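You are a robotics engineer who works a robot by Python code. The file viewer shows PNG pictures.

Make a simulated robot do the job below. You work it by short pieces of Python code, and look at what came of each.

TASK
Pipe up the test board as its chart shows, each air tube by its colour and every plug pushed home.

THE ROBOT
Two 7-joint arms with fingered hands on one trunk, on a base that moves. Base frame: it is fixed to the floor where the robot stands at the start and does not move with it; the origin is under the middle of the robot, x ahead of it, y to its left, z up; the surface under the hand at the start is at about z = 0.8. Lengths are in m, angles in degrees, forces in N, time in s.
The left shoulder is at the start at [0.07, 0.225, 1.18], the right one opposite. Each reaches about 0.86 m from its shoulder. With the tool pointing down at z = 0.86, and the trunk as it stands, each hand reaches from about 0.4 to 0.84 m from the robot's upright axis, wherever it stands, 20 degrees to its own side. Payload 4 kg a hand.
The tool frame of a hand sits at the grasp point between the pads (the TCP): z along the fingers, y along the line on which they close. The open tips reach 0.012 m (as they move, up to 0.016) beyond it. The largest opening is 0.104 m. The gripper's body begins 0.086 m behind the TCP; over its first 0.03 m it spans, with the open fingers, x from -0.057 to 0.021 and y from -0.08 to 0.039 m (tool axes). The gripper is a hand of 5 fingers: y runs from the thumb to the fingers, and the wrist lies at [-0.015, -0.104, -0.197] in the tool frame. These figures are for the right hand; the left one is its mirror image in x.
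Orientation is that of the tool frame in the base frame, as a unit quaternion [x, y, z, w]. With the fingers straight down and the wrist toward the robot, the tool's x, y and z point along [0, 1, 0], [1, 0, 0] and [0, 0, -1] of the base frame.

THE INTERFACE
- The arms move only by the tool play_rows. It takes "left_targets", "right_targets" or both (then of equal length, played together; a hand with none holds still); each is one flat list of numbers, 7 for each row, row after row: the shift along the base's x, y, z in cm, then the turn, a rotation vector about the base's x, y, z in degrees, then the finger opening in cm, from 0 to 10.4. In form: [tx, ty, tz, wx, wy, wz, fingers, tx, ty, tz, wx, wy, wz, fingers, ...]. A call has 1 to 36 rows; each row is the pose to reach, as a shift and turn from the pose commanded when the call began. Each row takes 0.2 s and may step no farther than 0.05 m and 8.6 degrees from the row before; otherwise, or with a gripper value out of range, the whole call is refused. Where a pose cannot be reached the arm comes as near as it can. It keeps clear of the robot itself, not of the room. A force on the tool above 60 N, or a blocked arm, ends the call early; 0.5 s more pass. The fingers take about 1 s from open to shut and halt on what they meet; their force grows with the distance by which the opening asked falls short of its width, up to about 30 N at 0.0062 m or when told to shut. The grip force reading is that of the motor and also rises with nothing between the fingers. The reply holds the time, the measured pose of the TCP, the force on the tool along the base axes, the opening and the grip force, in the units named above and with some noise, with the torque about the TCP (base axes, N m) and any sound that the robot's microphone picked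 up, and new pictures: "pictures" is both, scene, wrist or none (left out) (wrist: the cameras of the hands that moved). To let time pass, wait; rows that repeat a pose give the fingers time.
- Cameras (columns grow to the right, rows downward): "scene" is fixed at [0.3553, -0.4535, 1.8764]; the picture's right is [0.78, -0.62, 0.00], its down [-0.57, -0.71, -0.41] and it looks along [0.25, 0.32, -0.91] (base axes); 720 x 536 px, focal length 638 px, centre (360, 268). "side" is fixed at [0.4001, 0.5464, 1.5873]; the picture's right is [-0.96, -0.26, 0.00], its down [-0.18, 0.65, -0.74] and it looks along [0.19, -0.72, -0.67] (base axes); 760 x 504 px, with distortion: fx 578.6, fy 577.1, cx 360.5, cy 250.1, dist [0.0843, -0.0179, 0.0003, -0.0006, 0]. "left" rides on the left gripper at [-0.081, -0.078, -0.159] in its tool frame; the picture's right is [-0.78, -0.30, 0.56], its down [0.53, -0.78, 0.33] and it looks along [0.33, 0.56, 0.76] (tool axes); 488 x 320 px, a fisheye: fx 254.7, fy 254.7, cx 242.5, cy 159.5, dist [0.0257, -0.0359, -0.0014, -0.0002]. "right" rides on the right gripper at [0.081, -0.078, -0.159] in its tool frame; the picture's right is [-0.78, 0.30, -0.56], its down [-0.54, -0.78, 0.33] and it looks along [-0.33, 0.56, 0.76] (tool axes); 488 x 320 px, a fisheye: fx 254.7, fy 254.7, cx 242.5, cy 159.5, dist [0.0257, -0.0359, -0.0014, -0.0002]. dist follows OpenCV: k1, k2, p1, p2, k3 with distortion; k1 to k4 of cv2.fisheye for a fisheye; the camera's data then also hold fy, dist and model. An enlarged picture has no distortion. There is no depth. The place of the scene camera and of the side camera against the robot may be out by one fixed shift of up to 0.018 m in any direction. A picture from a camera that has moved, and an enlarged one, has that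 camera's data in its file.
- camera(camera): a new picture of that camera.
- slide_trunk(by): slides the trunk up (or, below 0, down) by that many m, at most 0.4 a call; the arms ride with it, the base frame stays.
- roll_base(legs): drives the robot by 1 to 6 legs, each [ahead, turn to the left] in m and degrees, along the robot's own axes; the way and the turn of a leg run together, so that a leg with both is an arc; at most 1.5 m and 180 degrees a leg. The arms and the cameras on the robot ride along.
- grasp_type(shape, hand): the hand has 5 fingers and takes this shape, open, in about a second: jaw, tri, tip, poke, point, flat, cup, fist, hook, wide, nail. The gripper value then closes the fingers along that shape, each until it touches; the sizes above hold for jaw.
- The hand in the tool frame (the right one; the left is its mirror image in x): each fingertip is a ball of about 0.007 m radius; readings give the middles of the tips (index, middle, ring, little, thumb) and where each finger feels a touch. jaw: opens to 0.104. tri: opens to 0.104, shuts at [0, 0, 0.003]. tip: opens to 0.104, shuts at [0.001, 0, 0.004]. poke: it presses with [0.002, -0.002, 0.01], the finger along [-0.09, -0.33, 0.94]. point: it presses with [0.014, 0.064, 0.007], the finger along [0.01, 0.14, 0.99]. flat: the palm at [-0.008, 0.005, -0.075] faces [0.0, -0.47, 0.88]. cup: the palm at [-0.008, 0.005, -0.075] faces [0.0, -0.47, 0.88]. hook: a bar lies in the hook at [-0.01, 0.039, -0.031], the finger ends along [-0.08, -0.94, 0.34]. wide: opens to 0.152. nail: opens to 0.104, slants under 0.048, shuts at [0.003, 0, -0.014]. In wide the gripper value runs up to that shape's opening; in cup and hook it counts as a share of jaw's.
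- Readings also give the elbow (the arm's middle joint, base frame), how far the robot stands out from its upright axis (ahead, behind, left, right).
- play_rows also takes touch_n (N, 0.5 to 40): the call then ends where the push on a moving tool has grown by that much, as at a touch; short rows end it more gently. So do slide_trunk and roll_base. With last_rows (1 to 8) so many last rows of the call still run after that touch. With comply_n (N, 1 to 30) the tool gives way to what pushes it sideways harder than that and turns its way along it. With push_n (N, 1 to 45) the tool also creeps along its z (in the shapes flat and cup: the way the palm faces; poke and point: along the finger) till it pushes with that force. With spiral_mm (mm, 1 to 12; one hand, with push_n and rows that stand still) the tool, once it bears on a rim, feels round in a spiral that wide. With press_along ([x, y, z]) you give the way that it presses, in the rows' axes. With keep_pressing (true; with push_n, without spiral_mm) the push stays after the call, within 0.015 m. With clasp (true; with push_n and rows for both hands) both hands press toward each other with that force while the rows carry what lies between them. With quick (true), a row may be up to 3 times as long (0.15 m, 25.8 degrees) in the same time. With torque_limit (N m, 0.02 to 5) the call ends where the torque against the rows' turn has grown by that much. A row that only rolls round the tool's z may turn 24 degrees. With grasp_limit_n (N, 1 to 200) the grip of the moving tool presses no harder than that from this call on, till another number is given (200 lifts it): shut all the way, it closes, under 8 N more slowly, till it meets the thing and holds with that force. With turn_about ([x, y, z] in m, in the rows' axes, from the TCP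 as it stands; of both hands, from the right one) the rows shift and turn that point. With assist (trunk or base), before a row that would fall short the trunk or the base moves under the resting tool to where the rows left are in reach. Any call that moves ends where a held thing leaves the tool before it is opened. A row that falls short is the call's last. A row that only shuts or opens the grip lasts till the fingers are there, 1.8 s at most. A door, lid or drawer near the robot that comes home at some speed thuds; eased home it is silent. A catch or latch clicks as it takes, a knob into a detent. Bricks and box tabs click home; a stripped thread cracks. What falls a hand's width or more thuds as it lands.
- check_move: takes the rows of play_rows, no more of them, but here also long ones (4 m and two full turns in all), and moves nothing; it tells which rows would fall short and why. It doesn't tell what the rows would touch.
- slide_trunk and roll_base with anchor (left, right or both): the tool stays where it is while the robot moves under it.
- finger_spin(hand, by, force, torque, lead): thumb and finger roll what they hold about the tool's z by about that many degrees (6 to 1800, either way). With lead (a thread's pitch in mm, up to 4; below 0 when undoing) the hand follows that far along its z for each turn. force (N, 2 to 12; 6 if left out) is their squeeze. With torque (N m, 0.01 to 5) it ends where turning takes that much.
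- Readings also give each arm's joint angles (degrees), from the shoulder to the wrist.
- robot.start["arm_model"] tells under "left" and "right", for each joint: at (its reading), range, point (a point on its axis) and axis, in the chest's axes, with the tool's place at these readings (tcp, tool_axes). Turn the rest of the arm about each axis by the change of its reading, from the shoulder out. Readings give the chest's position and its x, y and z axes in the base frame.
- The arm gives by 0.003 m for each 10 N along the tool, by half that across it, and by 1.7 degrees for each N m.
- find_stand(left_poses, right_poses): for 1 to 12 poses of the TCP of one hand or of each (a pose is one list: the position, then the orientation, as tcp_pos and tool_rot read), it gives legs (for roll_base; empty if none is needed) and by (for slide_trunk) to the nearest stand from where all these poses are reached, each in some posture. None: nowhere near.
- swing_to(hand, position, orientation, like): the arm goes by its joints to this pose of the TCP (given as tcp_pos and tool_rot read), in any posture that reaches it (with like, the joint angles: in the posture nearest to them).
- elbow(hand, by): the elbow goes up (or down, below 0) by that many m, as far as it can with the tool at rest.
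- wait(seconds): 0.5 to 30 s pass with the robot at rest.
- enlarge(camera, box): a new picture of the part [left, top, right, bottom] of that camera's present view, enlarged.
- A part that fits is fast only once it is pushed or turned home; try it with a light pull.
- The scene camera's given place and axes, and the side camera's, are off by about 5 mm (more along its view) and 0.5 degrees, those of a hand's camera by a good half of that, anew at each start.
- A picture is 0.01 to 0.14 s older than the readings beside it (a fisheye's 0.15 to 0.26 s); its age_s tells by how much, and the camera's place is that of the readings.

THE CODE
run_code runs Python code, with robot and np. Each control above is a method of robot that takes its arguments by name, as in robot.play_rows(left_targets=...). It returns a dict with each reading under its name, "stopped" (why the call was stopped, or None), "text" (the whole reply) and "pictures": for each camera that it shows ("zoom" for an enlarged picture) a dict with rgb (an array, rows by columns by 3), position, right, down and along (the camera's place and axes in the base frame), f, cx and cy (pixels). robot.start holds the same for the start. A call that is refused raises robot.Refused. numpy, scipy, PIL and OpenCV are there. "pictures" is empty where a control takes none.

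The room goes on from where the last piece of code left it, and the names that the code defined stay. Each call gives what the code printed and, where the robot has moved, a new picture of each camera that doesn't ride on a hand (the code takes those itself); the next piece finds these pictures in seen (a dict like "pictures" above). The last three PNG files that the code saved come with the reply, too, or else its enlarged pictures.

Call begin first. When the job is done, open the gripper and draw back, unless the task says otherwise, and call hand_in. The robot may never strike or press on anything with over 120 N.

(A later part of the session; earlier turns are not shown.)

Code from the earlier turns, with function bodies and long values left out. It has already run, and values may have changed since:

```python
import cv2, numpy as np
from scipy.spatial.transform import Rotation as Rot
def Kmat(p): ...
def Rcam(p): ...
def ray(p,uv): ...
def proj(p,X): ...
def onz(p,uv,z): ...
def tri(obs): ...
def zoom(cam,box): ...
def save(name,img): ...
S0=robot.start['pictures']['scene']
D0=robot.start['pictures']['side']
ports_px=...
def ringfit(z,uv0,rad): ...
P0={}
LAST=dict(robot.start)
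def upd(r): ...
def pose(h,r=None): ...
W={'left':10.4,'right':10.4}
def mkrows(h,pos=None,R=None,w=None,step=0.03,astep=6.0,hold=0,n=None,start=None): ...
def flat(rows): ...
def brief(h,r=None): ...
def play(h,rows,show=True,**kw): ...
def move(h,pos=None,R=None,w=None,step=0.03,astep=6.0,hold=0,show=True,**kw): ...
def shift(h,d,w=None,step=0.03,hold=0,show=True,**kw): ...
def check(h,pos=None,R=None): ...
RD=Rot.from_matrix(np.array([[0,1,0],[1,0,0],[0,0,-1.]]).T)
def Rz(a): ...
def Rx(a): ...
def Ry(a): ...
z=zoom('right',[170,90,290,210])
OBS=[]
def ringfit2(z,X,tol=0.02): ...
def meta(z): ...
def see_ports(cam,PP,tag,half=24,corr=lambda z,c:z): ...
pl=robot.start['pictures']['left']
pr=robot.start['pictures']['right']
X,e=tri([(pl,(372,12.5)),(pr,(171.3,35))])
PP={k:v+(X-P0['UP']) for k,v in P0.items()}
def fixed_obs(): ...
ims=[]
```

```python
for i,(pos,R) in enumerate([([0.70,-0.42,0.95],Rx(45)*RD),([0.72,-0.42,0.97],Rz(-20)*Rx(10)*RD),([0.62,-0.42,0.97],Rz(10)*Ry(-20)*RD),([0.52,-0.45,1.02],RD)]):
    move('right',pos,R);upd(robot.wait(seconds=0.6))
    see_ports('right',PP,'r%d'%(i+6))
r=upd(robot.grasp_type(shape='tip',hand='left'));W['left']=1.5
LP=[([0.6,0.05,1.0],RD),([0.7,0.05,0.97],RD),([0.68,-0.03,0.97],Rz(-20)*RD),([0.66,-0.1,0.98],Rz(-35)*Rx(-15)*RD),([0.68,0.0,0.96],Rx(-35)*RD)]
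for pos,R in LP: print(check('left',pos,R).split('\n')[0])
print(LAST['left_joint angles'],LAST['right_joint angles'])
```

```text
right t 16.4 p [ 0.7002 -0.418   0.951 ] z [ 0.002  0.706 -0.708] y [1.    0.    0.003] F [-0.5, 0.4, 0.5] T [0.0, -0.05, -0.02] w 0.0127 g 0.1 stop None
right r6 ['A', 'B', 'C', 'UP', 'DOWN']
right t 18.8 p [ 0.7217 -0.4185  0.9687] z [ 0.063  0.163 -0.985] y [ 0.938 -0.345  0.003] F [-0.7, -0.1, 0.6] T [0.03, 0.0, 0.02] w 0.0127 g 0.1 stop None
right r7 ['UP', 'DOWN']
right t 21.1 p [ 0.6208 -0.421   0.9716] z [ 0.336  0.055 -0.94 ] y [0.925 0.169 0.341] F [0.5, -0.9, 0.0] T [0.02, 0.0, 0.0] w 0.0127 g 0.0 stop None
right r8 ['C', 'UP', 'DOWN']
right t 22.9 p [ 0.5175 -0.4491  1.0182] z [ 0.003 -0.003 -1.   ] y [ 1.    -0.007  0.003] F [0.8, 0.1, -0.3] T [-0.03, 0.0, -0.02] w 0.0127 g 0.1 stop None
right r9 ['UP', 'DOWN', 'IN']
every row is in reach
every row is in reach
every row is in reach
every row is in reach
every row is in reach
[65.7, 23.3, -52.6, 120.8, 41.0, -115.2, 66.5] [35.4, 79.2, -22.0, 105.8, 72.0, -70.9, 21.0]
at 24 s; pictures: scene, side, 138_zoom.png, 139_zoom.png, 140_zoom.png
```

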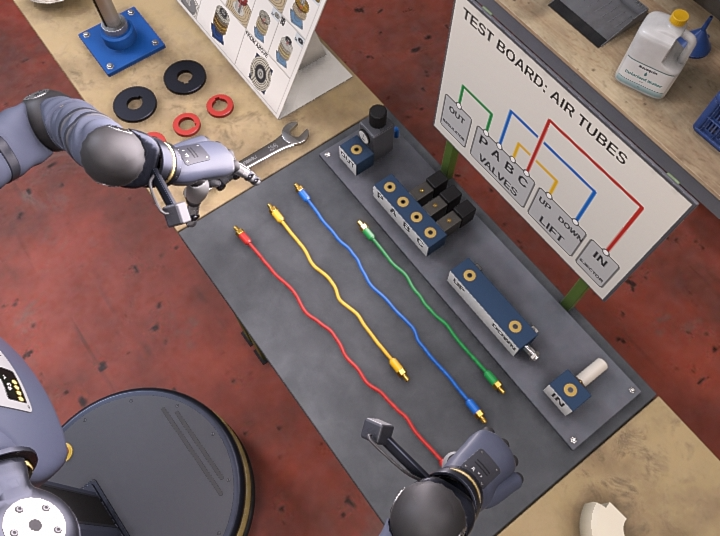

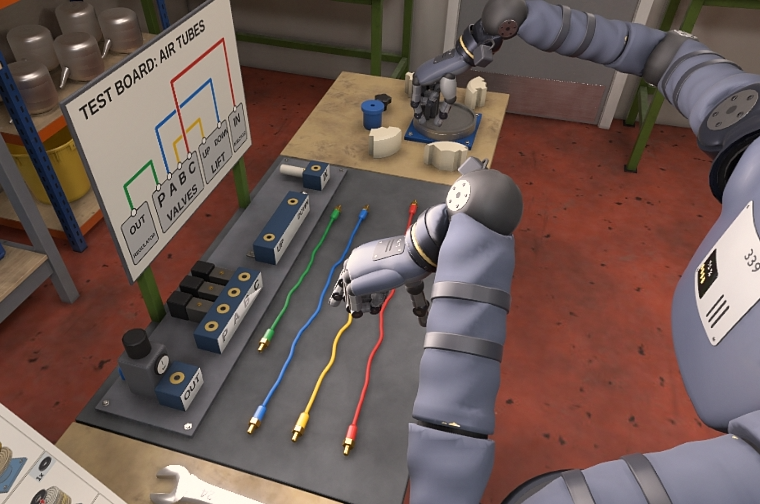

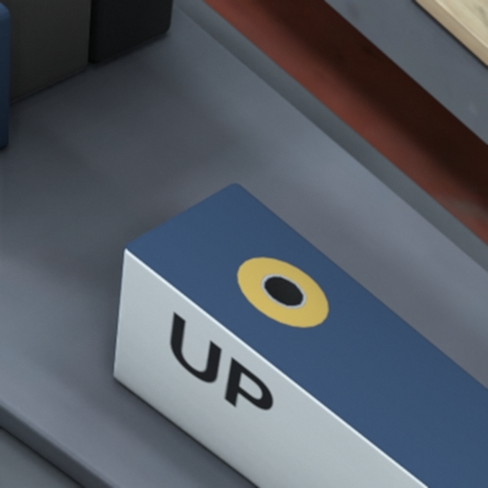

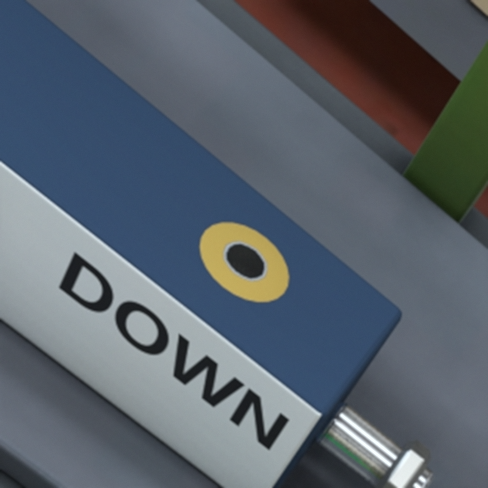

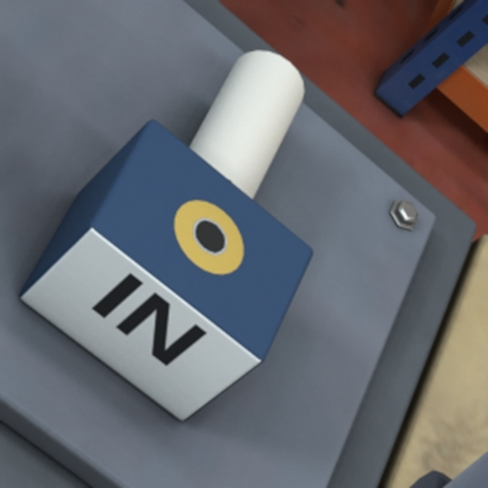

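```python
LP+=[([0.70,0.06,0.96],Rx(-45)*RD),([0.62,0.05,0.98],Rz(-10)*Ry(-20)*RD),([0.55,0.1,1.02],RD)]
for i,(pos,R) in enumerate(LP):
    move('left',pos,R);upd(robot.wait(seconds=0.6))
    see_ports('left',PP,'l%d'%(i+1))
    print(LAST['left_joint angles'],LAST['robot x, y, heading'])
from scipy.optimize import least_squares
CAMS=['scene','side','left','right'];KEYS=list(P0)
CAL={c:np.zeros(6) for c in CAMS}
def corr(z,cam,cal=None):
    c=(cal or CAL)[cam]; R=Rcam(z)
    U,_,Vt=np.linalg.svd(R);R=U@Vt
    q=dict(z); q['position']=np.array(z['position'])+R.T@c[:3]
    R2=Rot.from_rotvec(c[3:]).as_matrix()@R
    q['right'],q['down'],q['along']=R2
    return q
def fitall(verbose=True):
    def unpack(x): return {c:x[6*i:6*i+6] for i,c in enumerate(CAMS)},{k:x[24+3*i:27+3*i] for i,k in enumerate(KEYS)}
    def res(x,raw=False):
        cal,P=unpack(x);out=[]
        for cam,tag,k,z,uv in OBS:
            q=corr(z,cam,cal); e=(proj(q,P[k])-uv)/z['f']*np.dot(P[k]-q['position'],q['along'])*1000
            out+=list(e/(0.15 if cam in('scene','side') and not raw else 0.4 if not raw else 1))
        if raw: return np.array(out).reshape(-1,2)
        for c in CAMS:
            out+=list(cal[c][:3]/(0.012 if c in('scene','side') else 0.003))+list(cal[c][3:]/np.radians(0.5 if c in('scene','side') else 0.3))
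        return np.array(out)
    x0=np.r_[np.zeros(24),np.concatenate([PP[k] for k in KEYS])]
    s=least_squares(res,x0,loss='soft_l1',x_scale=1e-3)
    cal,P=unpack(s.x);e=res(s.x,True)
    cov=np.linalg.inv(s.jac.T@s.jac);sd=np.sqrt(np.diag(cov))
    for i,c in enumerate(CAMS): print(c,cal[c][:3]*1000,np.degrees(cal[c][3:]),'rms',np.sqrt(np.mean([x**2 for x,o in zip(e,OBS) if o[0]==c])).round(2),'sd',(sd[6*i:6*i+3]*1000).round(1))
    for i,k in enumerate(KEYS): print(k,P[k],(sd[24+3*i:27+3*i]*1000).round(2))
    print([(o[1],o[2],x.round(1)) for x,o in zip(e,OBS) if np.abs(x).max()>1])
    return cal,P
CAL,PORT=fitall()
save('m.png',np.zeros((8,8,3),np.uint8))
```

```text
left t 25.7 p [0.6003 0.0498 1.0011] z [-0.004  0.001 -1.   ] y [ 1.     0.    -0.004] F [0.4, 0.4, 0.5] T [0.01, -0.02, 0.03] w 0.0245 g 6.6 stop None
left l1 ['OUT', 'P', 'A', 'B', 'C', 'UP']
[71.0, 20.9, -61.7, 96.8, 39.4, -95.5, 59.6] [-0.0003, -0.0006, -0.0]
left t 27.7 p [0.698  0.0499 0.9697] z [-0.003  0.    -1.   ] y [ 1.     0.    -0.003] F [-0.6, 0.2, 0.6] T [-0.02, 0.0, 0.03] w 0.0147 g 0.1 stop None
left l2 ['P', 'A', 'B', 'C', 'UP']
[72.8, 13.1, -62.6, 69.8, 37.9, -80.0, 48.1] [-0.0003, -0.0006, -0.0]
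left t 29.5 p [ 0.6825 -0.0293  0.9709] z [ 0.003  0.002 -1.   ] y [ 0.94  -0.341  0.002] F [-0.2, 0.4, 0.5] T [0.03, -0.02, -0.02] w 0.0147 g 0.0 stop None
left l3 ['A', 'B', 'C', 'UP']
[74.0, 7.2, -63.9, 66.4, 45.2, -72.9, 32.9] [-0.0003, -0.0006, -0.0]
left t 31.4 p [ 0.6611 -0.1025  0.9822] z [-0.144 -0.209 -0.967] y [ 0.818 -0.575  0.002] F [-0.1, 0.2, 0.5] T [-0.02, 0.0, 0.0] w 0.0147 g 0.0 stop None
left l4 ['P', 'UP', 'DOWN', 'IN']
[72.7, 0.7, -55.9, 56.3, 61.5, -67.0, 14.7] [-0.0003, -0.0006, -0.0]
left t 33.8 p [ 0.6791 -0.0002  0.9586] z [ 0.001 -0.574 -0.819] y [ 1.     0.004 -0.001] F [0.7, 0.3, -0.1] T [0.01, 0.01, 0.04] w 0.0147 g 0.0 stop None
left l5 ['B', 'C', 'UP', 'DOWN']
[57.5, 18.2, -48.4, 79.0, 47.3, -60.3, 55.1] [-0.0003, -0.0006, -0.0]
left t 35.5 p [0.7013 0.0607 0.9596] z [ 0.005 -0.709 -0.705] y [1.    0.    0.008] F [-0.9, -0.2, 0.5] T [0.0, 0.01, -0.01] w 0.0147 g 0.0 stop None
left l6 ['A', 'B', 'C', 'UP']
[54.2, 24.5, -42.3, 74.7, 62.8, -51.7, 42.7] [-0.0003, -0.0006, -0.0]
left t 38.4 p [0.6198 0.0509 0.9817] z [ 0.332 -0.056 -0.942] y [ 0.927 -0.165  0.337] F [0.2, -0.8, -0.1] T [-0.01, 0.05, 0.01] w 0.0147 g 0.1 stop None
left l7 ['P', 'A', 'B', 'C', 'UP', 'DOWN']
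[58.4, 26.8, -59.6, 106.9, 19.2, -77.4, 54.4] [-0.0003, -0.0006, -0.0]
left t 40.2 p [0.5477 0.1013 1.0196] z [ 0.001 -0.001 -1.   ] y [1.    0.    0.001] F [0.8, 0.2, -0.9] T [0.02, 0.01, 0.01] w 0.0147 g 0.0 stop None
left l8 ['OUT', 'P', 'A', 'B', 'C']
[64.6, 28.2, -52.2, 112.1, 40.0, -104.3, 58.2] [-0.0003, -0.0006, -0.0]
scene [-9.2216 -0.7526 -5.2657] [-0.1398  0.1129 -0.5442] rms 0.04 sd [7.3 6.4 1.6]
side [14.2309  1.4587 -5.1975] [ 0.262  -0.1569 -0.0019] rms 0.03 sd [7.1 5.9 4.6]
left [ 1.3424 -1.3949  5.4687] [0.391  0.2846 0.0779] rms 0.57 sd [0.7 0.7 0.6]
right [ 1.8655 -1.7937 -0.3063] [ 0.2795 -0.665  -0.1619] rms 5.34 sd [0.8 0.7 0.4]
OUT [0.7883 0.1142 0.8484] [0.62 0.52 0.71]
P [0.7836 0.0088 0.8488] [0.5  0.39 0.44]
A [ 0.7817 -0.0313  0.8491] [0.47 0.37 0.37]
B [ 0.7799 -0.0714  0.8493] [0.46 0.37 0.35]
C [ 0.7782 -0.1115  0.8493] [0.45 0.36 0.34]
UP [ 0.7736 -0.2197  0.8534] [0.45 0.36 0.34]
DOWN [ 0.7684 -0.3376  0.8538] [0.49 0.37 0.41]
IN [ 0.7627 -0.4714  0.8501] [0.59 0.5  0.64]
[('r1', 'UP', array([-1.2, -1.1])), ('r1', 'IN', array([-1.1, -0.3])), ('r3', 'UP', array([1.2, 1. ])), ('r4', 'OUT', array([-0.2, -1.1])), ('r5', 'P', array([-1.1, -0.2])), ('r5', 'A', array([-1.2, -0.2])), ('r5', 'B', array([-1. , -0.1])), ('r6', 'A', array([24.9,  4.7])), ('r6', 'B', array([25.9,  5. ])), ('r6', 'C', array([26.9,  5.3])), ('r9', 'IN', array([0.2, 1.2])), ('l8', 'OUT', array([ 1., -1.])), ('l8', 'P', array([ 0.8, -1.1])), ('l8', 'A', array([ 0.7, -1.1])), ('l8', 'B', array([ 0.7, -1.3])), ('l8', 'C', array([ 0.9, -1.4]))]
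at 41 s; pictures: scene, side, m.png
```

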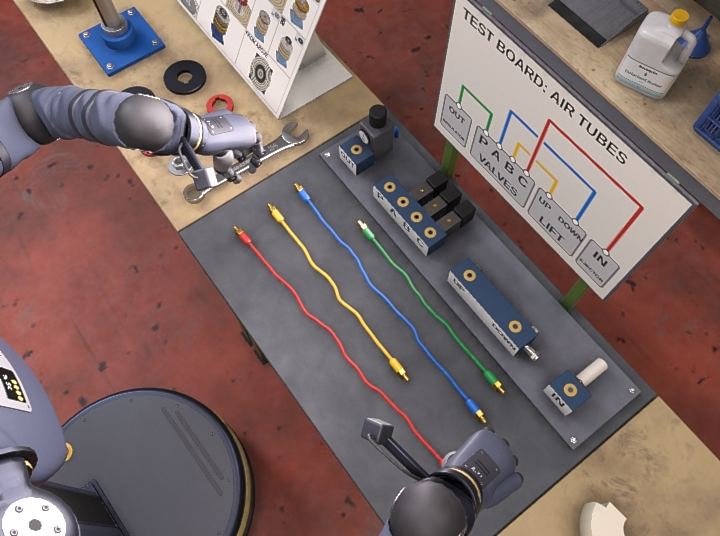

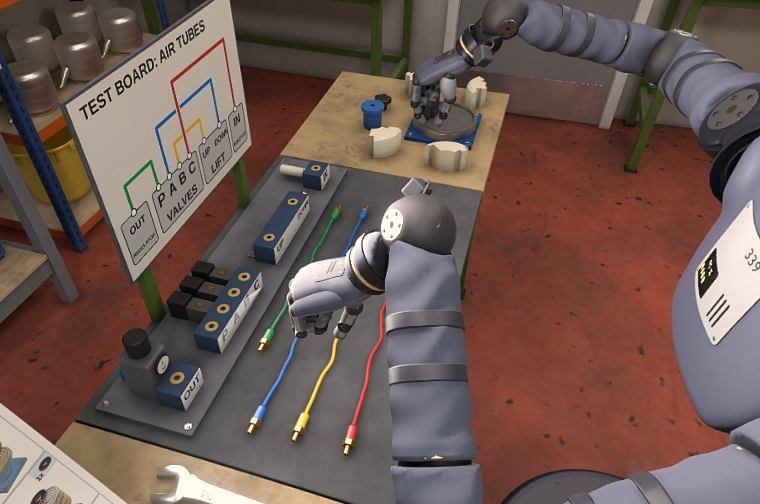

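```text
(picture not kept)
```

```python
OBS=[o for o in OBS if not(o[1]=='r6' and o[2] in 'ABC')]
PP=PORT
CAL,PORT=fitall()
def pic(cam): return corr(robot.camera(camera=cam)['pictures'][cam],cam)
def zoomat(cam,X,half=30,p=None):
    p=p or pic(cam); u,v=proj(p,X); H,Wd=p['rgb'].shape[:2]
    u=np.clip(u,half,Wd-half);v=np.clip(v,half,H-half)
    return corr(zoom(cam,[u-half,v-half,u+half,v+half]),cam)
def ortho(z,C,half=0.04,res=0.0001,ex=(0,-1,0),ey=(-1,0,0),grid=True):
    n=int(round(2*half/res));a=(np.arange(n)-n/2+0.5)*res
    U,V=np.meshgrid(a,a);X=np.array(C)+U[...,None]*np.array(ex)+V[...,None]*np.array(ey)
    uv=proj(z,X.reshape(-1,3)).reshape(n,n,2).astype(np.float32)
    im=cv2.remap(z['rgb'],uv[...,0],uv[...,1],cv2.INTER_CUBIC)
    if grid:
        for t in np.arange(-half,half+1e-6,0.01):
            k=int(round((t+half)/res)); 
            cv2.line(im,(k,0),(k,12),(255,255,255),1);cv2.line(im,(0,k),(12,k),(255,255,255),1)
    return im
S0c=corr(S0,'scene');D0c=corr(D0,'side')
for nm,a,b in [('chart BL',(433,121),(131,281)),('chart BR',(604,299),(252,142)),('board FL',(320,153),(191,437)),('board FR',(573,448),(348,168)),('knob',(378,111),(134,337)),
 ('red L tip',(236,227),(346,454)),('yel L tip',(269,205),(294,441)),('blue L tip',(296,184),(250,432)),('green L tip',(360,221),(260,350)),
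 ('red R tip',(461,482),(415,201)),('blue R tip',(484,421),(367,205)),('green R tip',(503,392),(340,204))]:
    print(nm,*tri([(S0c,a),(D0c,b)]))
C=np.array([0.705,-0.015,0.808])
zs=[zoomat(c,C,40) for c in('scene','side','left')]
save('m.png',np.hstack([ortho(z,C,0.04,0.00016) for z in zs]))
```

```text
scene [-9.3607 -0.7619 -5.2083] [-0.1425  0.1152 -0.5859] rms 0.02 sd [7.3 6.3 1.6]
side [14.7968  0.2405 -6.4956] [ 0.3484 -0.1399 -0.0139] rms 0.02 sd [7.  5.9 4.6]
left [ 1.2605 -1.3211  5.6032] [0.4069 0.2863 0.0281] rms 0.57 sd [0.7 0.7 0.6]
right [ 3.1472 -1.3884 -0.0333] [ 0.2752 -0.4292 -0.2721] rms 0.56 sd [0.7 0.7 0.4]
OUT [0.7884 0.1145 0.848 ] [0.58 0.52 0.67]
P [0.7837 0.009  0.8485] [0.47 0.38 0.4 ]
A [ 0.7818 -0.0311  0.8487] [0.44 0.36 0.35]
B [ 0.78   -0.0712  0.8488] [0.42 0.36 0.33]
C [ 0.7783 -0.1113  0.8489] [0.41 0.35 0.32]
UP [ 0.7735 -0.2195  0.8532] [0.41 0.35 0.32]
DOWN [ 0.7683 -0.3375  0.8534] [0.45 0.35 0.4 ]
IN [ 0.7625 -0.4713  0.8494] [0.56 0.48 0.61]
[('l0', 'B', array([-1. ,  0.4])), ('r1', 'UP', array([-1.4, -0.7])), ('r1', 'DOWN', array([-1.2, -0.4])), ('r1', 'IN', array([-1.3, -0.3])), ('r2', 'UP', array([-0.4,  1.4])), ('r9', 'UP', array([0.4, 1.3])), ('r9', 'DOWN', array([0.3, 1.2])), ('r9', 'IN', array([0.2, 1.1])), ('l8', 'OUT', array([ 1., -1.])), ('l8', 'P', array([ 0.6, -1.1])), ('l8', 'A', array([ 0.6, -1.2])), ('l8', 'B', array([ 0.6, -1.3])), ('l8', 'C', array([ 0.8, -1.4]))]
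chart BL [0.8938 0.0241 0.9408] [0.1, 0.1]
chart BR [ 0.8741 -0.4028  0.9389] [0.1, 0.1]
board FL [0.7429 0.1773 0.8051] [1.8, 1.8]
board FR [ 0.7089 -0.5407  0.8138] [1.2, 1.2]
knob [0.839  0.1123 0.9268] [0.1, 0.1]
red L tip [0.5157 0.1456 0.8059] [2.3, 2.3]
yel L tip [0.594  0.1454 0.8048] [1.1, 1.1]
blue L tip [0.6619 0.1491 0.8064] [1.5, 1.5]
green L tip [0.7065 0.0053 0.8069] [1.9, 1.9]
red R tip [ 0.5332 -0.4646  0.8081] [1.1, 1.1]
blue R tip [ 0.6291 -0.4178  0.812 ] [0.4, 0.4]
green R tip [ 0.6863 -0.403   0.8143] [0.0, 0.0]
at 41 s; pictures: m.png
```

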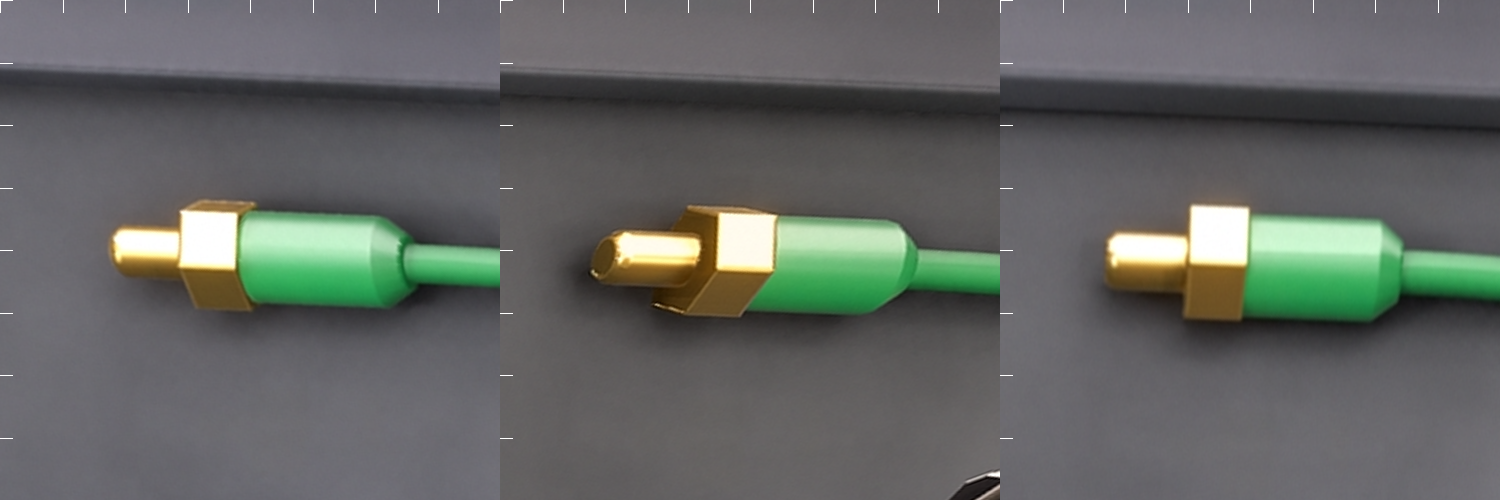

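```python
G={'redL':(0.516,0.122),'yelL':(0.594,0.122),'bluL':(0.662,0.126),'grnL':(0.705,-0.018),'redR':(0.535,-0.442),'yelR':(0.58,-0.23),'bluR':(0.63,-0.396),'grnR':(0.688,-0.382)}
G['yelR']=tuple(onz(S0c,(399,369),0.808)[:2]);print(G['yelR'])
ps=pic('scene');ims=[]
for k,(x,y) in G.items():
    C=np.array([x,y,0.808]);im=ortho(zoomat('scene',C,45,ps),C,0.035,0.0002);cv2.putText(im,k,(20,40),0,0.8,(255,255,255),2);ims.append(im)
save('m.png',np.vstack([np.hstack(ims[:4]),np.hstack(ims[4:])]))
for k,(x,y) in G.items():
    h='left' if k[-1]=='L' else 'right';s=1 if h=='left' else -1
    print(k,check(h,[x,y,0.81],Rx(s*50)*RD).split('\n')[:-1])
for k,X in PORT.items():
    for h,s in(('left',1),('right',-1)):
        if (h=='left')==(k in('OUT','P','A','B','C')):
            for yaw in(0,45,90):
                print(k,h,yaw,check(h,X+[0,0,0.02],Rz(s*yaw)*Rx(-s*40)*RD).split('\n')[:-1])
```

```text
(np.float64(0.5779176569010986), np.float64(-0.2611431734129048))
redL ['every row is in reach']
yelL ['every row is in reach']
bluL ['every row is in reach']
grnL ['left hand would fall short: row 6, 7 (row 6: the arm is stretched; short by 0.01 m and 2.0 degrees; no clear posture reaches the last pose from here; it does with the base 0.1 m ahead and 0.0 to the left and the trunk moved by -0.15; with assist the robot looks for a place from which the rows are in reach)']
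redR ['every row is in reach']
yelR ['every row is in reach']
bluR ['every row is in reach']
grnR ['every row is in reach']
OUT left 0 ['every row is in reach']
OUT left 45 ['every row is in reach']
OUT left 90 ['every row is in reach']
P left 0 ['every row is in reach']
P left 45 ['every row is in reach']
P left 90 ['left hand would fall short: row 12, 13 (row 12: the arm is stretched; short by 0.009 m and 3.0 degrees; no clear posture reaches the last pose from here; it does with the base 0.1 m ahead and 0.0 to the left and the trunk moved by -0.15; with assist the robot looks for a place from which the rows are in reach)']
A left 0 ['every row is in reach']
A left 45 ['every row is in reach']
A left 90 ['left hand would fall short: row 12, 13 (row 12: the arm is stretched; short by 0.024 m and 7.0 degrees; no clear posture reaches the last pose from here; it does with the base 0.2 m ahead and 0.0 to the left; with assist the robot looks for a place from which the rows are in reach)']
B left 0 ['left hand would fall short: row 8 (row 8: the arm is stretched; short by 0.01 m and 1.0 degrees; the last pose is in reach with the trunk moved by -0.05 m; with assist the robot looks for a place from which the rows are in reach)']
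B left 45 ['every row is in reach']
B left 90 ["left hand would fall short: row 11, 12, 13 (row 11: the arm would meet the robot's body; short by 0.015 m and 4.0 degrees; no clear posture reaches the last pose from here; it does with the base 0.2 m ahead and 0.0 to the left; with assist the robot looks for a place from which the rows are in reach)"]
C left 0 ['left hand would fall short: row 8 (row 8: the arm is stretched; short by 0.021 m and 2.0 degrees; the last pose is in reach with the trunk moved by -0.1 m; with assist the robot looks for a place from which the rows are in reach)']
C left 45 ['left hand would fall short: row 8 (row 8: the arm is stretched; short by 0.01 m and 2.0 degrees; the last pose is in reach with the trunk moved by -0.05 m; with assist the robot looks for a place from which the rows are in reach)']
C left 90 ["left hand would fall short: row 10, 11, 12, 13 (row 10: the arm would meet the robot's body; short by 0.006 m and 2.0 degrees; no clear posture reaches the last pose from here; with assist the robot looks for a place from which the rows are in reach)"]
UP right 0 ['every row is in reach']
UP right 45 ['every row is in reach']
UP right 90 ['every row is in reach']
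DOWN right 0 ['right hand would fall short: row 7 (row 7: the arm is stretched; short by 0.026 m and 3.0 degrees; no clear posture reaches the last pose from here; it does with the base 0.1 m ahead and 0.0 to the left; it does with the tool turned by [0.0, -23.0, -19.0] degrees about the base axes; with assist the robot looks for a place from which the rows are in reach)']
DOWN right 45 ['every row is in reach']
DOWN right 90 ['every row is in reach']
IN right 0 ['right hand would fall short: row 6, 7 (row 6: the arm is stretched; short by 0.031 m and 4.0 degrees; no clear posture reaches the last pose from here; it does with the base 0.2 m ahead and 0.0 to the left; with assist the robot looks for a place from which the rows are in reach)']
IN right 45 ['every row is in reach']
IN right 90 ['every row is in reach']
at 41 s; pictures: scene, side, m.png
```

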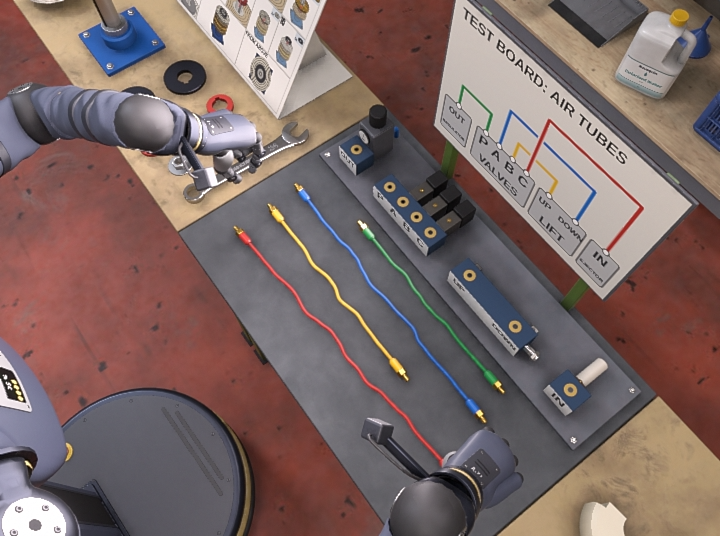

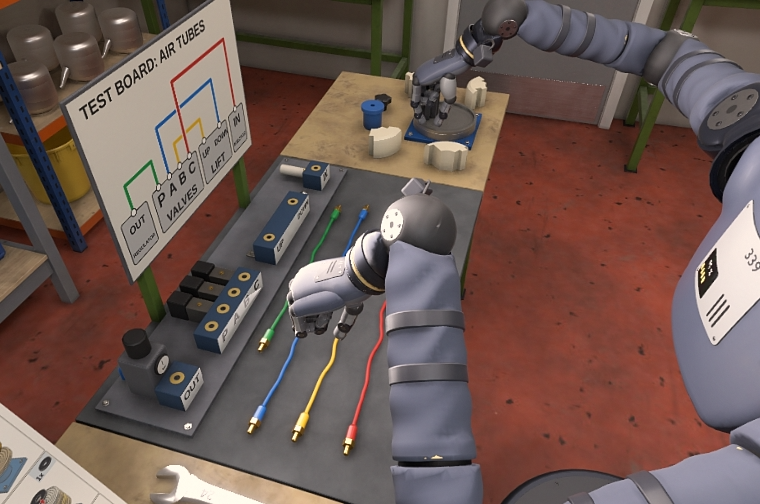

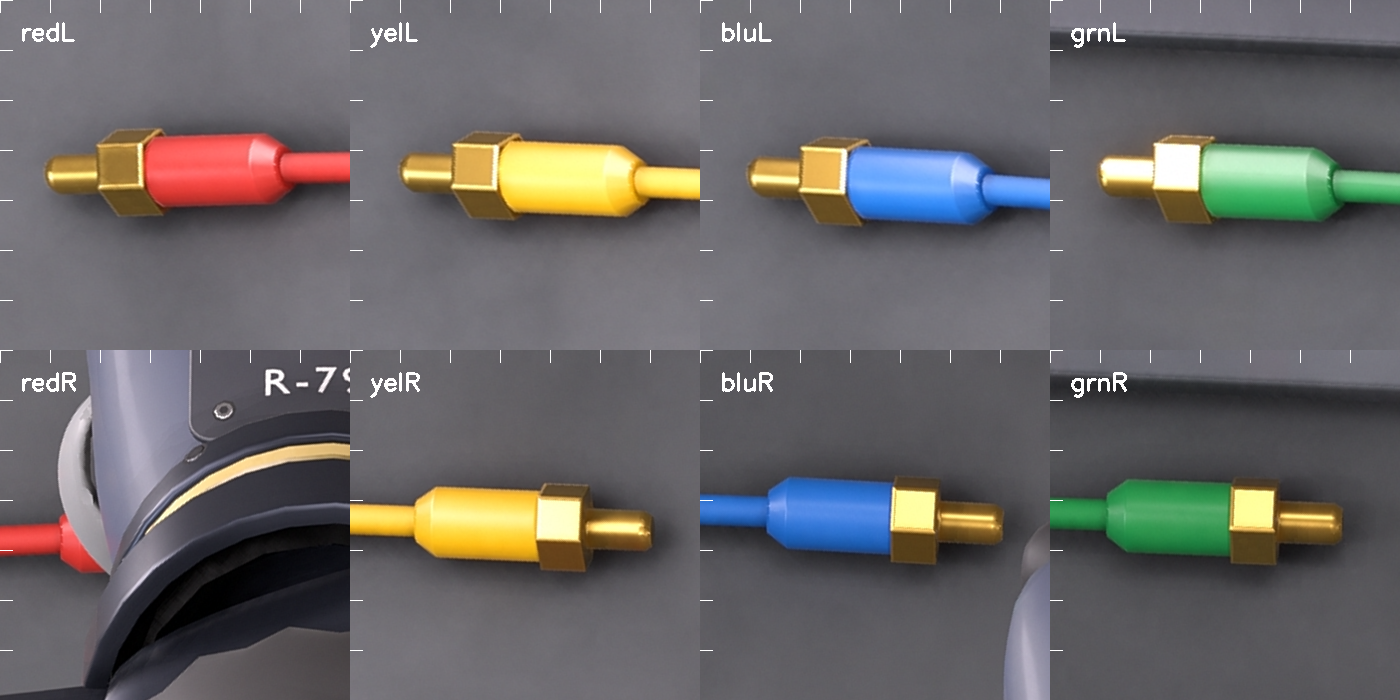

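```python
move('left',[0.53,0.1,1.08],RD);move('right',[0.50,-0.42,1.08],RD)
r=upd(robot.roll_base(legs=[[0.08,0]]));print(r['text'])
r=upd(robot.slide_trunk(by=-0.08));brief('left');brief('right');print(r['robot x, y, heading'],r['chest position'],r['left_elbow'],r['right_elbow'])
upd(robot.wait(seconds=1))
n0=len(OBS)
see_ports('left',PORT,'l20',corr=corr);see_ports('right',PORT,'r20',corr=corr)
for cam,tag,k,z,uv in OBS[n0:]:
    print(cam,k,((onz(corr(z,cam),uv,PORT[k][2])-PORT[k])*1000).round(1))
save('m.png',np.hstack([pic('left')['rgb'],pic('right')['rgb']]))
```

```text
left t 41.8 p [0.5317 0.0985 1.0795] z [ 0.003  0.    -1.   ] y [1.    0.    0.003] F [0.6, 0.6, 0.0] T [0.0, -0.03, -0.04] w 0.0147 g 0.0 stop None
right t 42.9 p [ 0.5027 -0.4189  1.0824] z [-0.001 -0.004 -1.   ] y [ 1.     0.003 -0.001] F [0.5, 0.3, -0.7] T [-0.01, -0.02, 0.0] w 0.0127 g 0.2 stop None
t: 44.3
left_tcp_pos: [0.6132, 0.0969, 1.0782]
left_tool_rot: [0.707, 0.707, -0.001, 0.001]
left_wrist_force: [1.1, 0.3, -0.1]
left_ft_torque: [0.01, 0.01, -0.01]
left_width: 0.0147
left_gripper_force: 0.1
left_shape: tip
left_fingertips: [[-0.0001, 0.0146, 0.0038], [0.0091, -0.0044, -0.0475], [0.0248, -0.0069, -0.0562], [0.0375, -0.0089, -0.0624], [-0.0002, -0.0149, 0.0027]]
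left_joint angles: [77.2, 30.2, -56.4, 113.4, 51.7, -107.1, 64.2]
left_elbow: [0.4386, 0.3754, 1.126]
right_tcp_pos: [0.5834, -0.4195, 1.0806]
right_tool_rot: [0.707, 0.707, -0.002, -0.001]
right_wrist_force: [-0.2, 0.3, 0.5]
right_ft_torque: [0.03, 0.02, -0.04]
right_width: 0.0127
right_gripper_force: 0.0
right_shape: tip
right_fingertips: [[0.0008, 0.0143, 0.004], [-0.0087, -0.0029, -0.0466], [-0.0251, -0.0074, -0.0551], [-0.0367, -0.007, -0.0619], [0.0002, -0.015, 0.0024]]
right_joint angles: [45.9, 76.1, -20.3, 110.1, 73.2, -84.6, 24.2]
right_elbow: [0.2229, -0.5403, 1.1324]
trunk travel left (down, up): [-0.675, 0.265]
robot x, y, heading: [0.0766, -0.0004, -0.2]
stands out: [0.575, 0.27, 0.452, 0.616]
chest position: [0.0824, -0.0005, 1.1805]
chest axes: [[1.0, -0.0005, -0.0026], [0.0005, 1.0, 0.0002], [0.0026, -0.0002, 1.0]]
left t 45.9 p [0.6109 0.0983 1.0002] z [ 0.003 -0.003 -1.   ] y [1.    0.    0.003] F [0.4, -0.5, -0.1] T [-0.02, -0.01, -0.05] w 0.0147 g 0.1 stop None
right t 45.9 p [ 0.5804 -0.4191  1.0026] z [ 0.003 -0.003 -1.   ] y [1.    0.    0.003] F [0.3, -0.8, -0.7] T [0.0, -0.01, -0.01] w 0.0127 g 0.1 stop None
[0.0764, -0.0004, -0.2] [0.0788, 0.0015, 1.101] [0.4391, 0.3759, 1.0466] [0.2266, -0.547, 1.0497]
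left l20 ['OUT', 'P', 'A', 'B', 'C']
right r20 ['UP', 'DOWN', 'IN']
left OUT [-2.2 -0.9  0. ]
left P [-2.2 -0.9  0. ]
left A [-2.1 -0.7  0. ]
left B [-2.  -0.5  0. ]
left C [-2.  -0.3  0. ]
right UP [-0.7 -0.1  0. ]
right DOWN [-0.9 -0.1  0. ]
right IN [-1.1 -0.1  0. ]
at 47 s; pictures: scene, side, m.png
```

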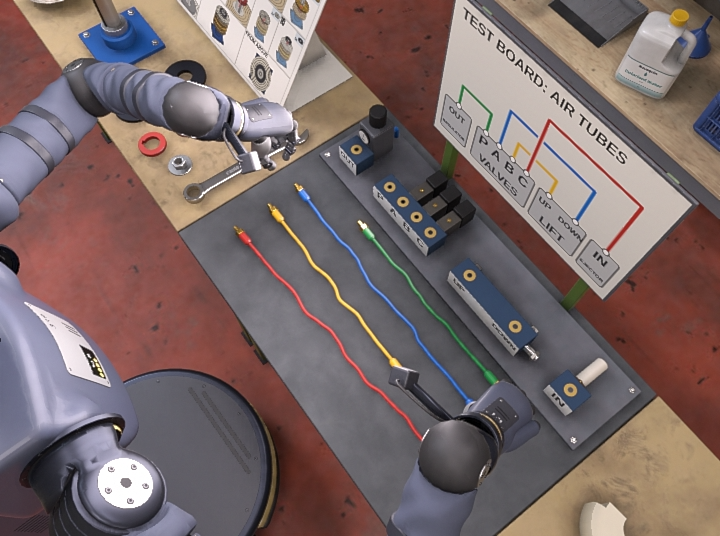

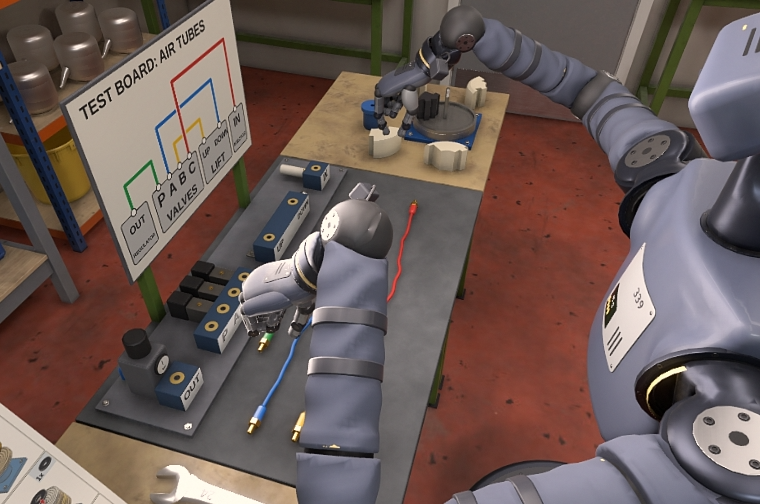

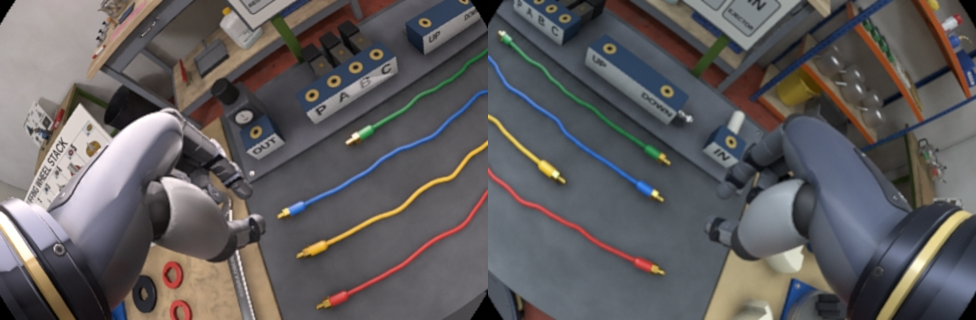

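```python
move('right',[0.50,-0.55,1.02],Rz(-15)*RD)
Rp=Rz(-2.4)*Rx(50)*RD
gp=np.array([0.7036,-0.022,0.808])
print(check('left',gp+[0,0,0.1],Rp)); print(check('left',gp,Rp))
```

```text
right t 48.6 p [ 0.5011 -0.5495  1.0212] z [ 0.002  0.004 -1.   ] y [ 0.967 -0.255  0.001] F [0.1, 0.5, 0.5] T [0.03, -0.04, 0.01] w 0.0127 g 0.0 stop None
every row is in reach
left fingertips at the last pose, as now bent (base frame): [[0.718, -0.019, 0.905], [0.699, -0.051, 0.946], [0.696, -0.048, 0.964], [0.695, -0.045, 0.977], [0.689, -0.018, 0.907]]
every row is in reach
left fingertips at the last pose, as now bent (base frame): [[0.718, -0.019, 0.805], [0.699, -0.051, 0.846], [0.696, -0.048, 0.864], [0.695, -0.045, 0.877], [0.689, -0.018, 0.807]]
at 49 s; pictures: scene, side
```

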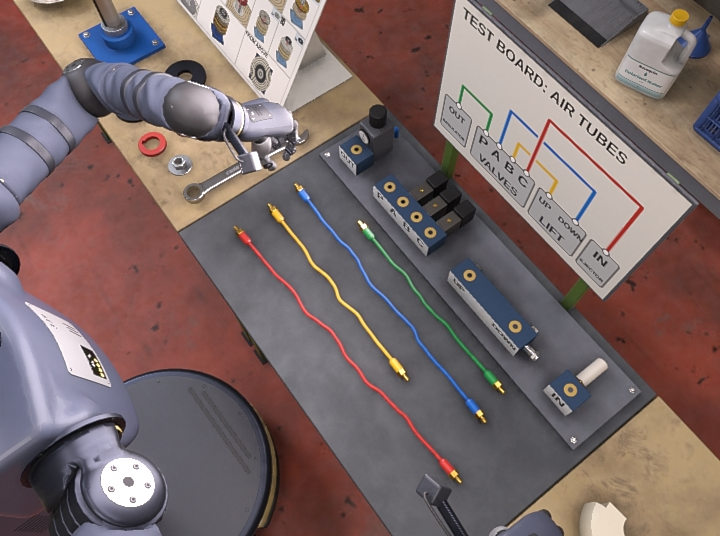

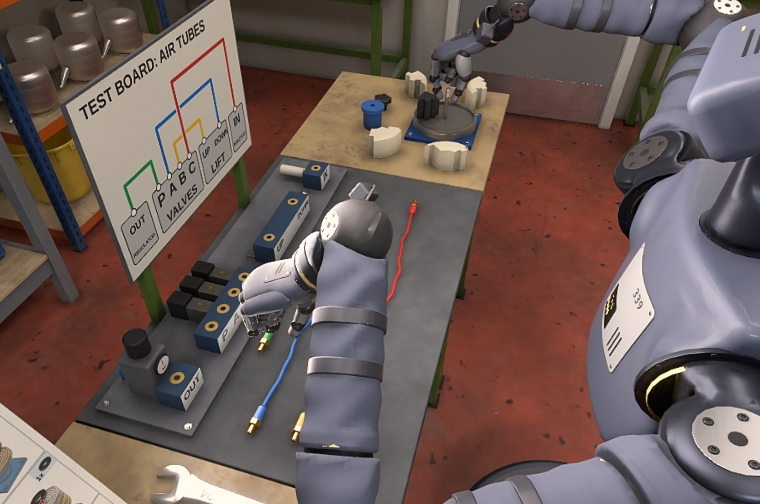

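```python
def tips(h,r=None):
    r=r or LAST; p,R=pose(h,r); t=np.array(r[h+'_fingertips']); return p+R.apply(t)
def status(h):
    brief(h); print(' joints',LAST[h+'_joint angles'],'elbow',LAST[h+'_elbow'],'chest',LAST['chest position'])
    t=tips(h);print(' index',t[0],'thumb',t[4],'tool',LAST[h+'_fingertips'][0],LAST[h+'_fingertips'][4])
    for k in LAST:
        if k.startswith(h) and 'touch' in k: print(' ',k,LAST[k])
move('left',gp+[0,0,0.1],Rp,w=2.4);status('left')
move('left',gp+[0,0,0.04],Rp,hold=2);status('left')
def views(X,cams,halfs=None,name='m.png',marks=None,H=480):
    out=[];zs={}
    for c in cams:
        hf=(halfs or {}).get(c,45 if c in('scene','side') else 50)
        z=zoomat(c,X,hf);zs[c]=z
        im=z['rgb'].copy()
        if marks is not None:
            for u in np.atleast_2d(proj(z,marks)): cv2.drawMarker(im,(int(round(u[0])),int(round(u[1]))),(255,0,255),cv2.MARKER_CROSS,9,1)
        h,w=im.shape[:2];o=(w-h)//2;im=im[:,o:o+h];z['off']=o;z['sc']=H/h
        out.append(cv2.resize(im,(H,H),interpolation=cv2.INTER_AREA))
    save(name,np.hstack(out));return zs
zs=views(gp+[0,0,0.02],['scene','side','left'],marks=np.vstack([tips('left')[[0,4]],gp]))
```

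```text
left t 51.1 p [ 0.7036 -0.021   0.9064] z [ 0.027  0.765 -0.644] y [ 0.999 -0.039 -0.004] F [-0.8, -0.5, -1.0] T [0.05, 0.0, 0.0] w 0.022 g 0.1 stop None
left t 51.1 p [ 0.7036 -0.021   0.9064] z [ 0.027  0.765 -0.644] y [ 0.999 -0.039 -0.004] F [-0.8, -0.5, -1.0] T [0.05, 0.0, 0.0] w 0.022 g 0.1 stop None
 joints [87.1, -14.9, -97.0, 53.5, 36.0, -104.8, 44.0] elbow [0.4664, 0.1231, 1.0809] chest [0.0813, -0.0, 1.1006]
 index [ 0.7216 -0.0191  0.9044] thumb [ 0.6835 -0.0187  0.9043] tool [0.0002, 0.0179, 0.0032] [-0.0007, -0.0202, 0.0026]
left t 52.0 p [ 0.7044 -0.0229  0.8495] z [ 0.039  0.766 -0.641] y [ 0.999 -0.047  0.004] F [-0.1, 0.0, -0.4] T [-0.03, 0.02, -0.01] w 0.022 g 0.1 stop None
left t 52.0 p [ 0.7044 -0.0229  0.8495] z [ 0.039  0.766 -0.641] y [ 0.999 -0.047  0.004] F [-0.1, 0.0, -0.4] T [-0.03, 0.02, -0.01] w 0.022 g 0.1 stop None
 joints [78.3, -16.1, -95.3, 49.7, 26.7, -102.0, 44.7] elbow [0.4561, 0.113, 1.0386] chest [0.0803, 0.0001, 1.1031]
 index [ 0.7224 -0.0212  0.8477] thumb [ 0.6843 -0.0204  0.8472] tool [0.0002, 0.0179, 0.0032] [-0.0007, -0.0202, 0.0026]
at 52 s; pictures: scene, side, m.png
```

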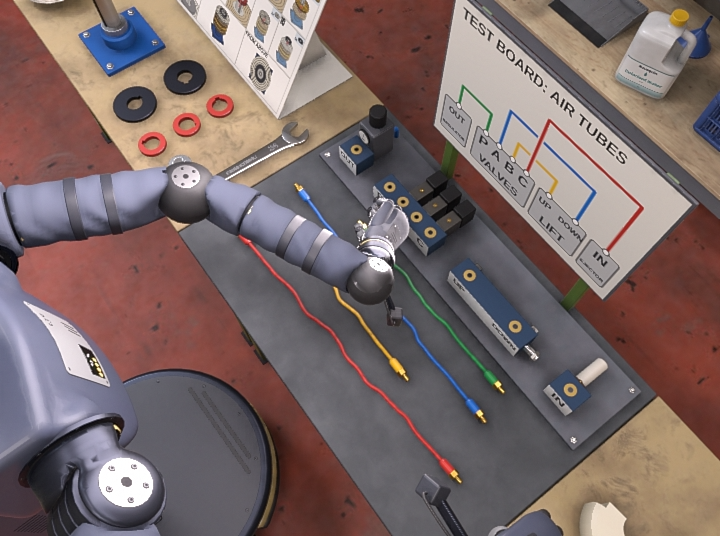

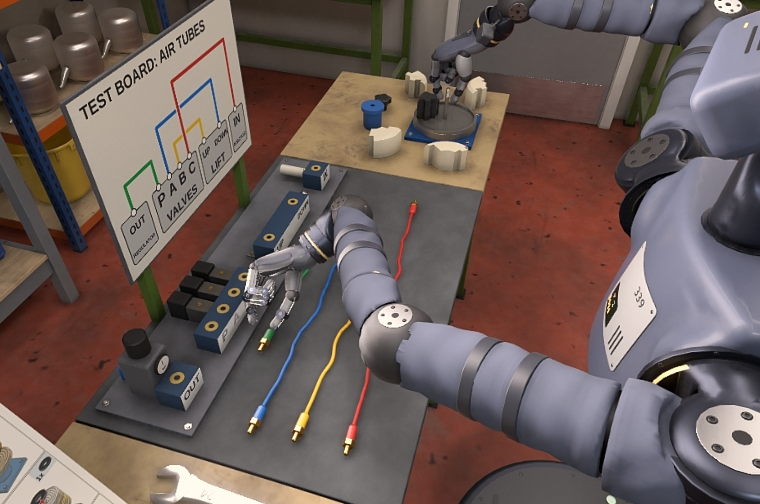

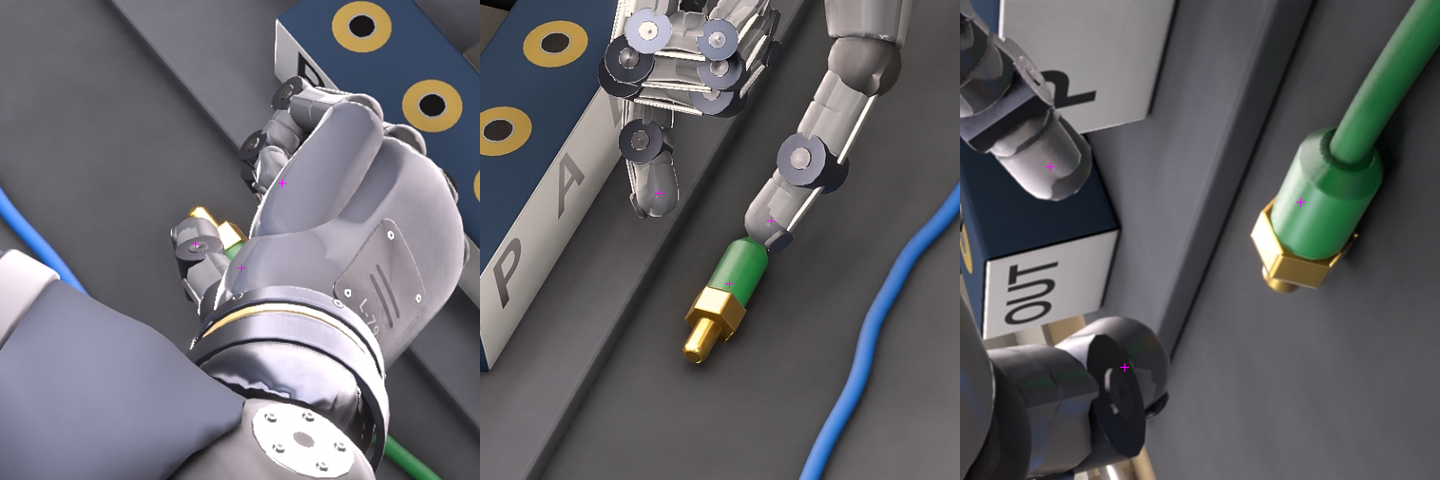

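```python
def settle(s=0.6): return upd(robot.wait(seconds=s))
def goto(h,pos,R,w=None,step=0.03,astep=6.0,fix=True,**kw):
    r=move(h,pos,R,w,step,astep,show=False,**kw)
    if r['stopped']: brief(h); return r
    settle()
    if fix:
        p,Rr=pose(h)
        if 0.0005<np.linalg.norm(p-pos)<0.01 or 0.3<np.degrees((R*Rr.inv()).magnitude())<3:
            move(h,pos,R,show=False);settle()
    brief(h);return r
goto('left',gp+[0.0005,-0.002,0.016],Rp)
r=shift('left',[0,0,-0.022],step=0.002,touch_n=2.5);print(r['text'])
status('left')
zs=views(gp,['side','left'],marks=np.vstack([tips('left')[[0,4]],gp]),H=600)
```

```text
left t 54.6 p [ 0.7037 -0.0246  0.8241] z [ 0.034  0.766 -0.642] y [ 0.999 -0.047 -0.003] F [-0.2, -0.2, -0.2] T [-0.05, 0.0, 0.0] w 0.022 g 0.0 stop None
left t 56.7 p [ 0.7038 -0.0265  0.8122] z [ 0.034  0.766 -0.642] y [ 0.999 -0.047 -0.003] F [-0.9, 0.3, 0.3] T [0.03, -0.04, 0.02] w 0.0238 g 0.1 stop stopped in row 8 (left hand): the force on the tool changed by as much as was asked; the commanded pose now lies on the row's line, as far along as the tool got
t: 56.7
left_tcp_pos: [0.7038, -0.0265, 0.8122]
left_tool_rot: [0.656, 0.625, 0.305, -0.293]
left_wrist_force: [-0.9, 0.3, 0.3]
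left_ft_torque: [0.03, -0.04, 0.02]
left_width: 0.0238
left_gripper_force: 0.1
left_shape: tip
left_fingertips: [[0.0002, 0.0179, 0.0032], [0.0091, -0.0044, -0.0475], [0.0248, -0.0069, -0.0562], [0.0375, -0.0089, -0.0624], [-0.0007, -0.0202, 0.0026]]
left_touch: [[-0.0037, 0.0273, -0.0012], -, -, -, -]
left_joint angles: [73.4, -18.1, -94.7, 44.6, 22.3, -99.1, 44.8]
left_elbow: [0.4431, 0.106, 1.0098]
right_tcp_pos: [0.5003, -0.5478, 1.0196]
right_tool_rot: [0.793, 0.61, 0.001, 0.0]
right_wrist_force: [0.6, 0.7, 0.2]
right_ft_torque: [0.01, 0.01, -0.02]
right_width: 0.0127
right_gripper_force: 0.1
right_shape: tip
right_fingertips: [[0.0008, 0.0143, 0.004], [-0.0087, -0.0029, -0.0466], [-0.0251, -0.0074, -0.0551], [-0.0367, -0.007, -0.0619], [0.0002, -0.015, 0.0024]]
right_joint angles: [43.4, 111.8, -37.0, 107.1, 94.9, -58.1, 21.5]
right_elbow: [0.0837, -0.5358, 1.1933]
left joints allow a turn about the tool's z of: [70.0, 0.0]
trunk travel left (down, up): [-0.597, 0.343]
robot x, y, heading: [0.0764, -0.0004, -0.2]
stands out: [0.667, 0.27, 0.308, 0.615]
chest position: [0.0804, -0.0009, 1.1011]
chest axes: [[1.0, -0.0006, 0.0002], [0.0006, 1.0, 0.0003], [-0.0002, -0.0003, 1.0]]
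stopped in row 8 (left hand): the force on the tool changed by as much as was asked; the commanded pose now lies on the row's line, as far along as the tool got
left t 56.7 p [ 0.7038 -0.0265  0.8122] z [ 0.034  0.766 -0.642] y [ 0.999 -0.047 -0.003] F [-0.9, 0.3, 0.3] T [0.03, -0.04, 0.02] w 0.0238 g 0.1 stop stopped in row 8 (left hand): the force on the tool changed by as much as was asked; the commanded pose now lies on the row's line, as far along as the tool got
 joints [73.4, -18.1, -94.7, 44.6, 22.3, -99.1, 44.8] elbow [0.4431, 0.106, 1.0098] chest [0.0804, -0.0009, 1.1011]
 index [ 0.7218 -0.0248  0.8102] thumb [ 0.6837 -0.024   0.8101] tool [0.0002, 0.0179, 0.0032] [-0.0007, -0.0202, 0.0026]
  left_touch [[-0.0037, 0.0273, -0.0012], None, None, None, None]
at 57 s; pictures: scene, side, m.png
```

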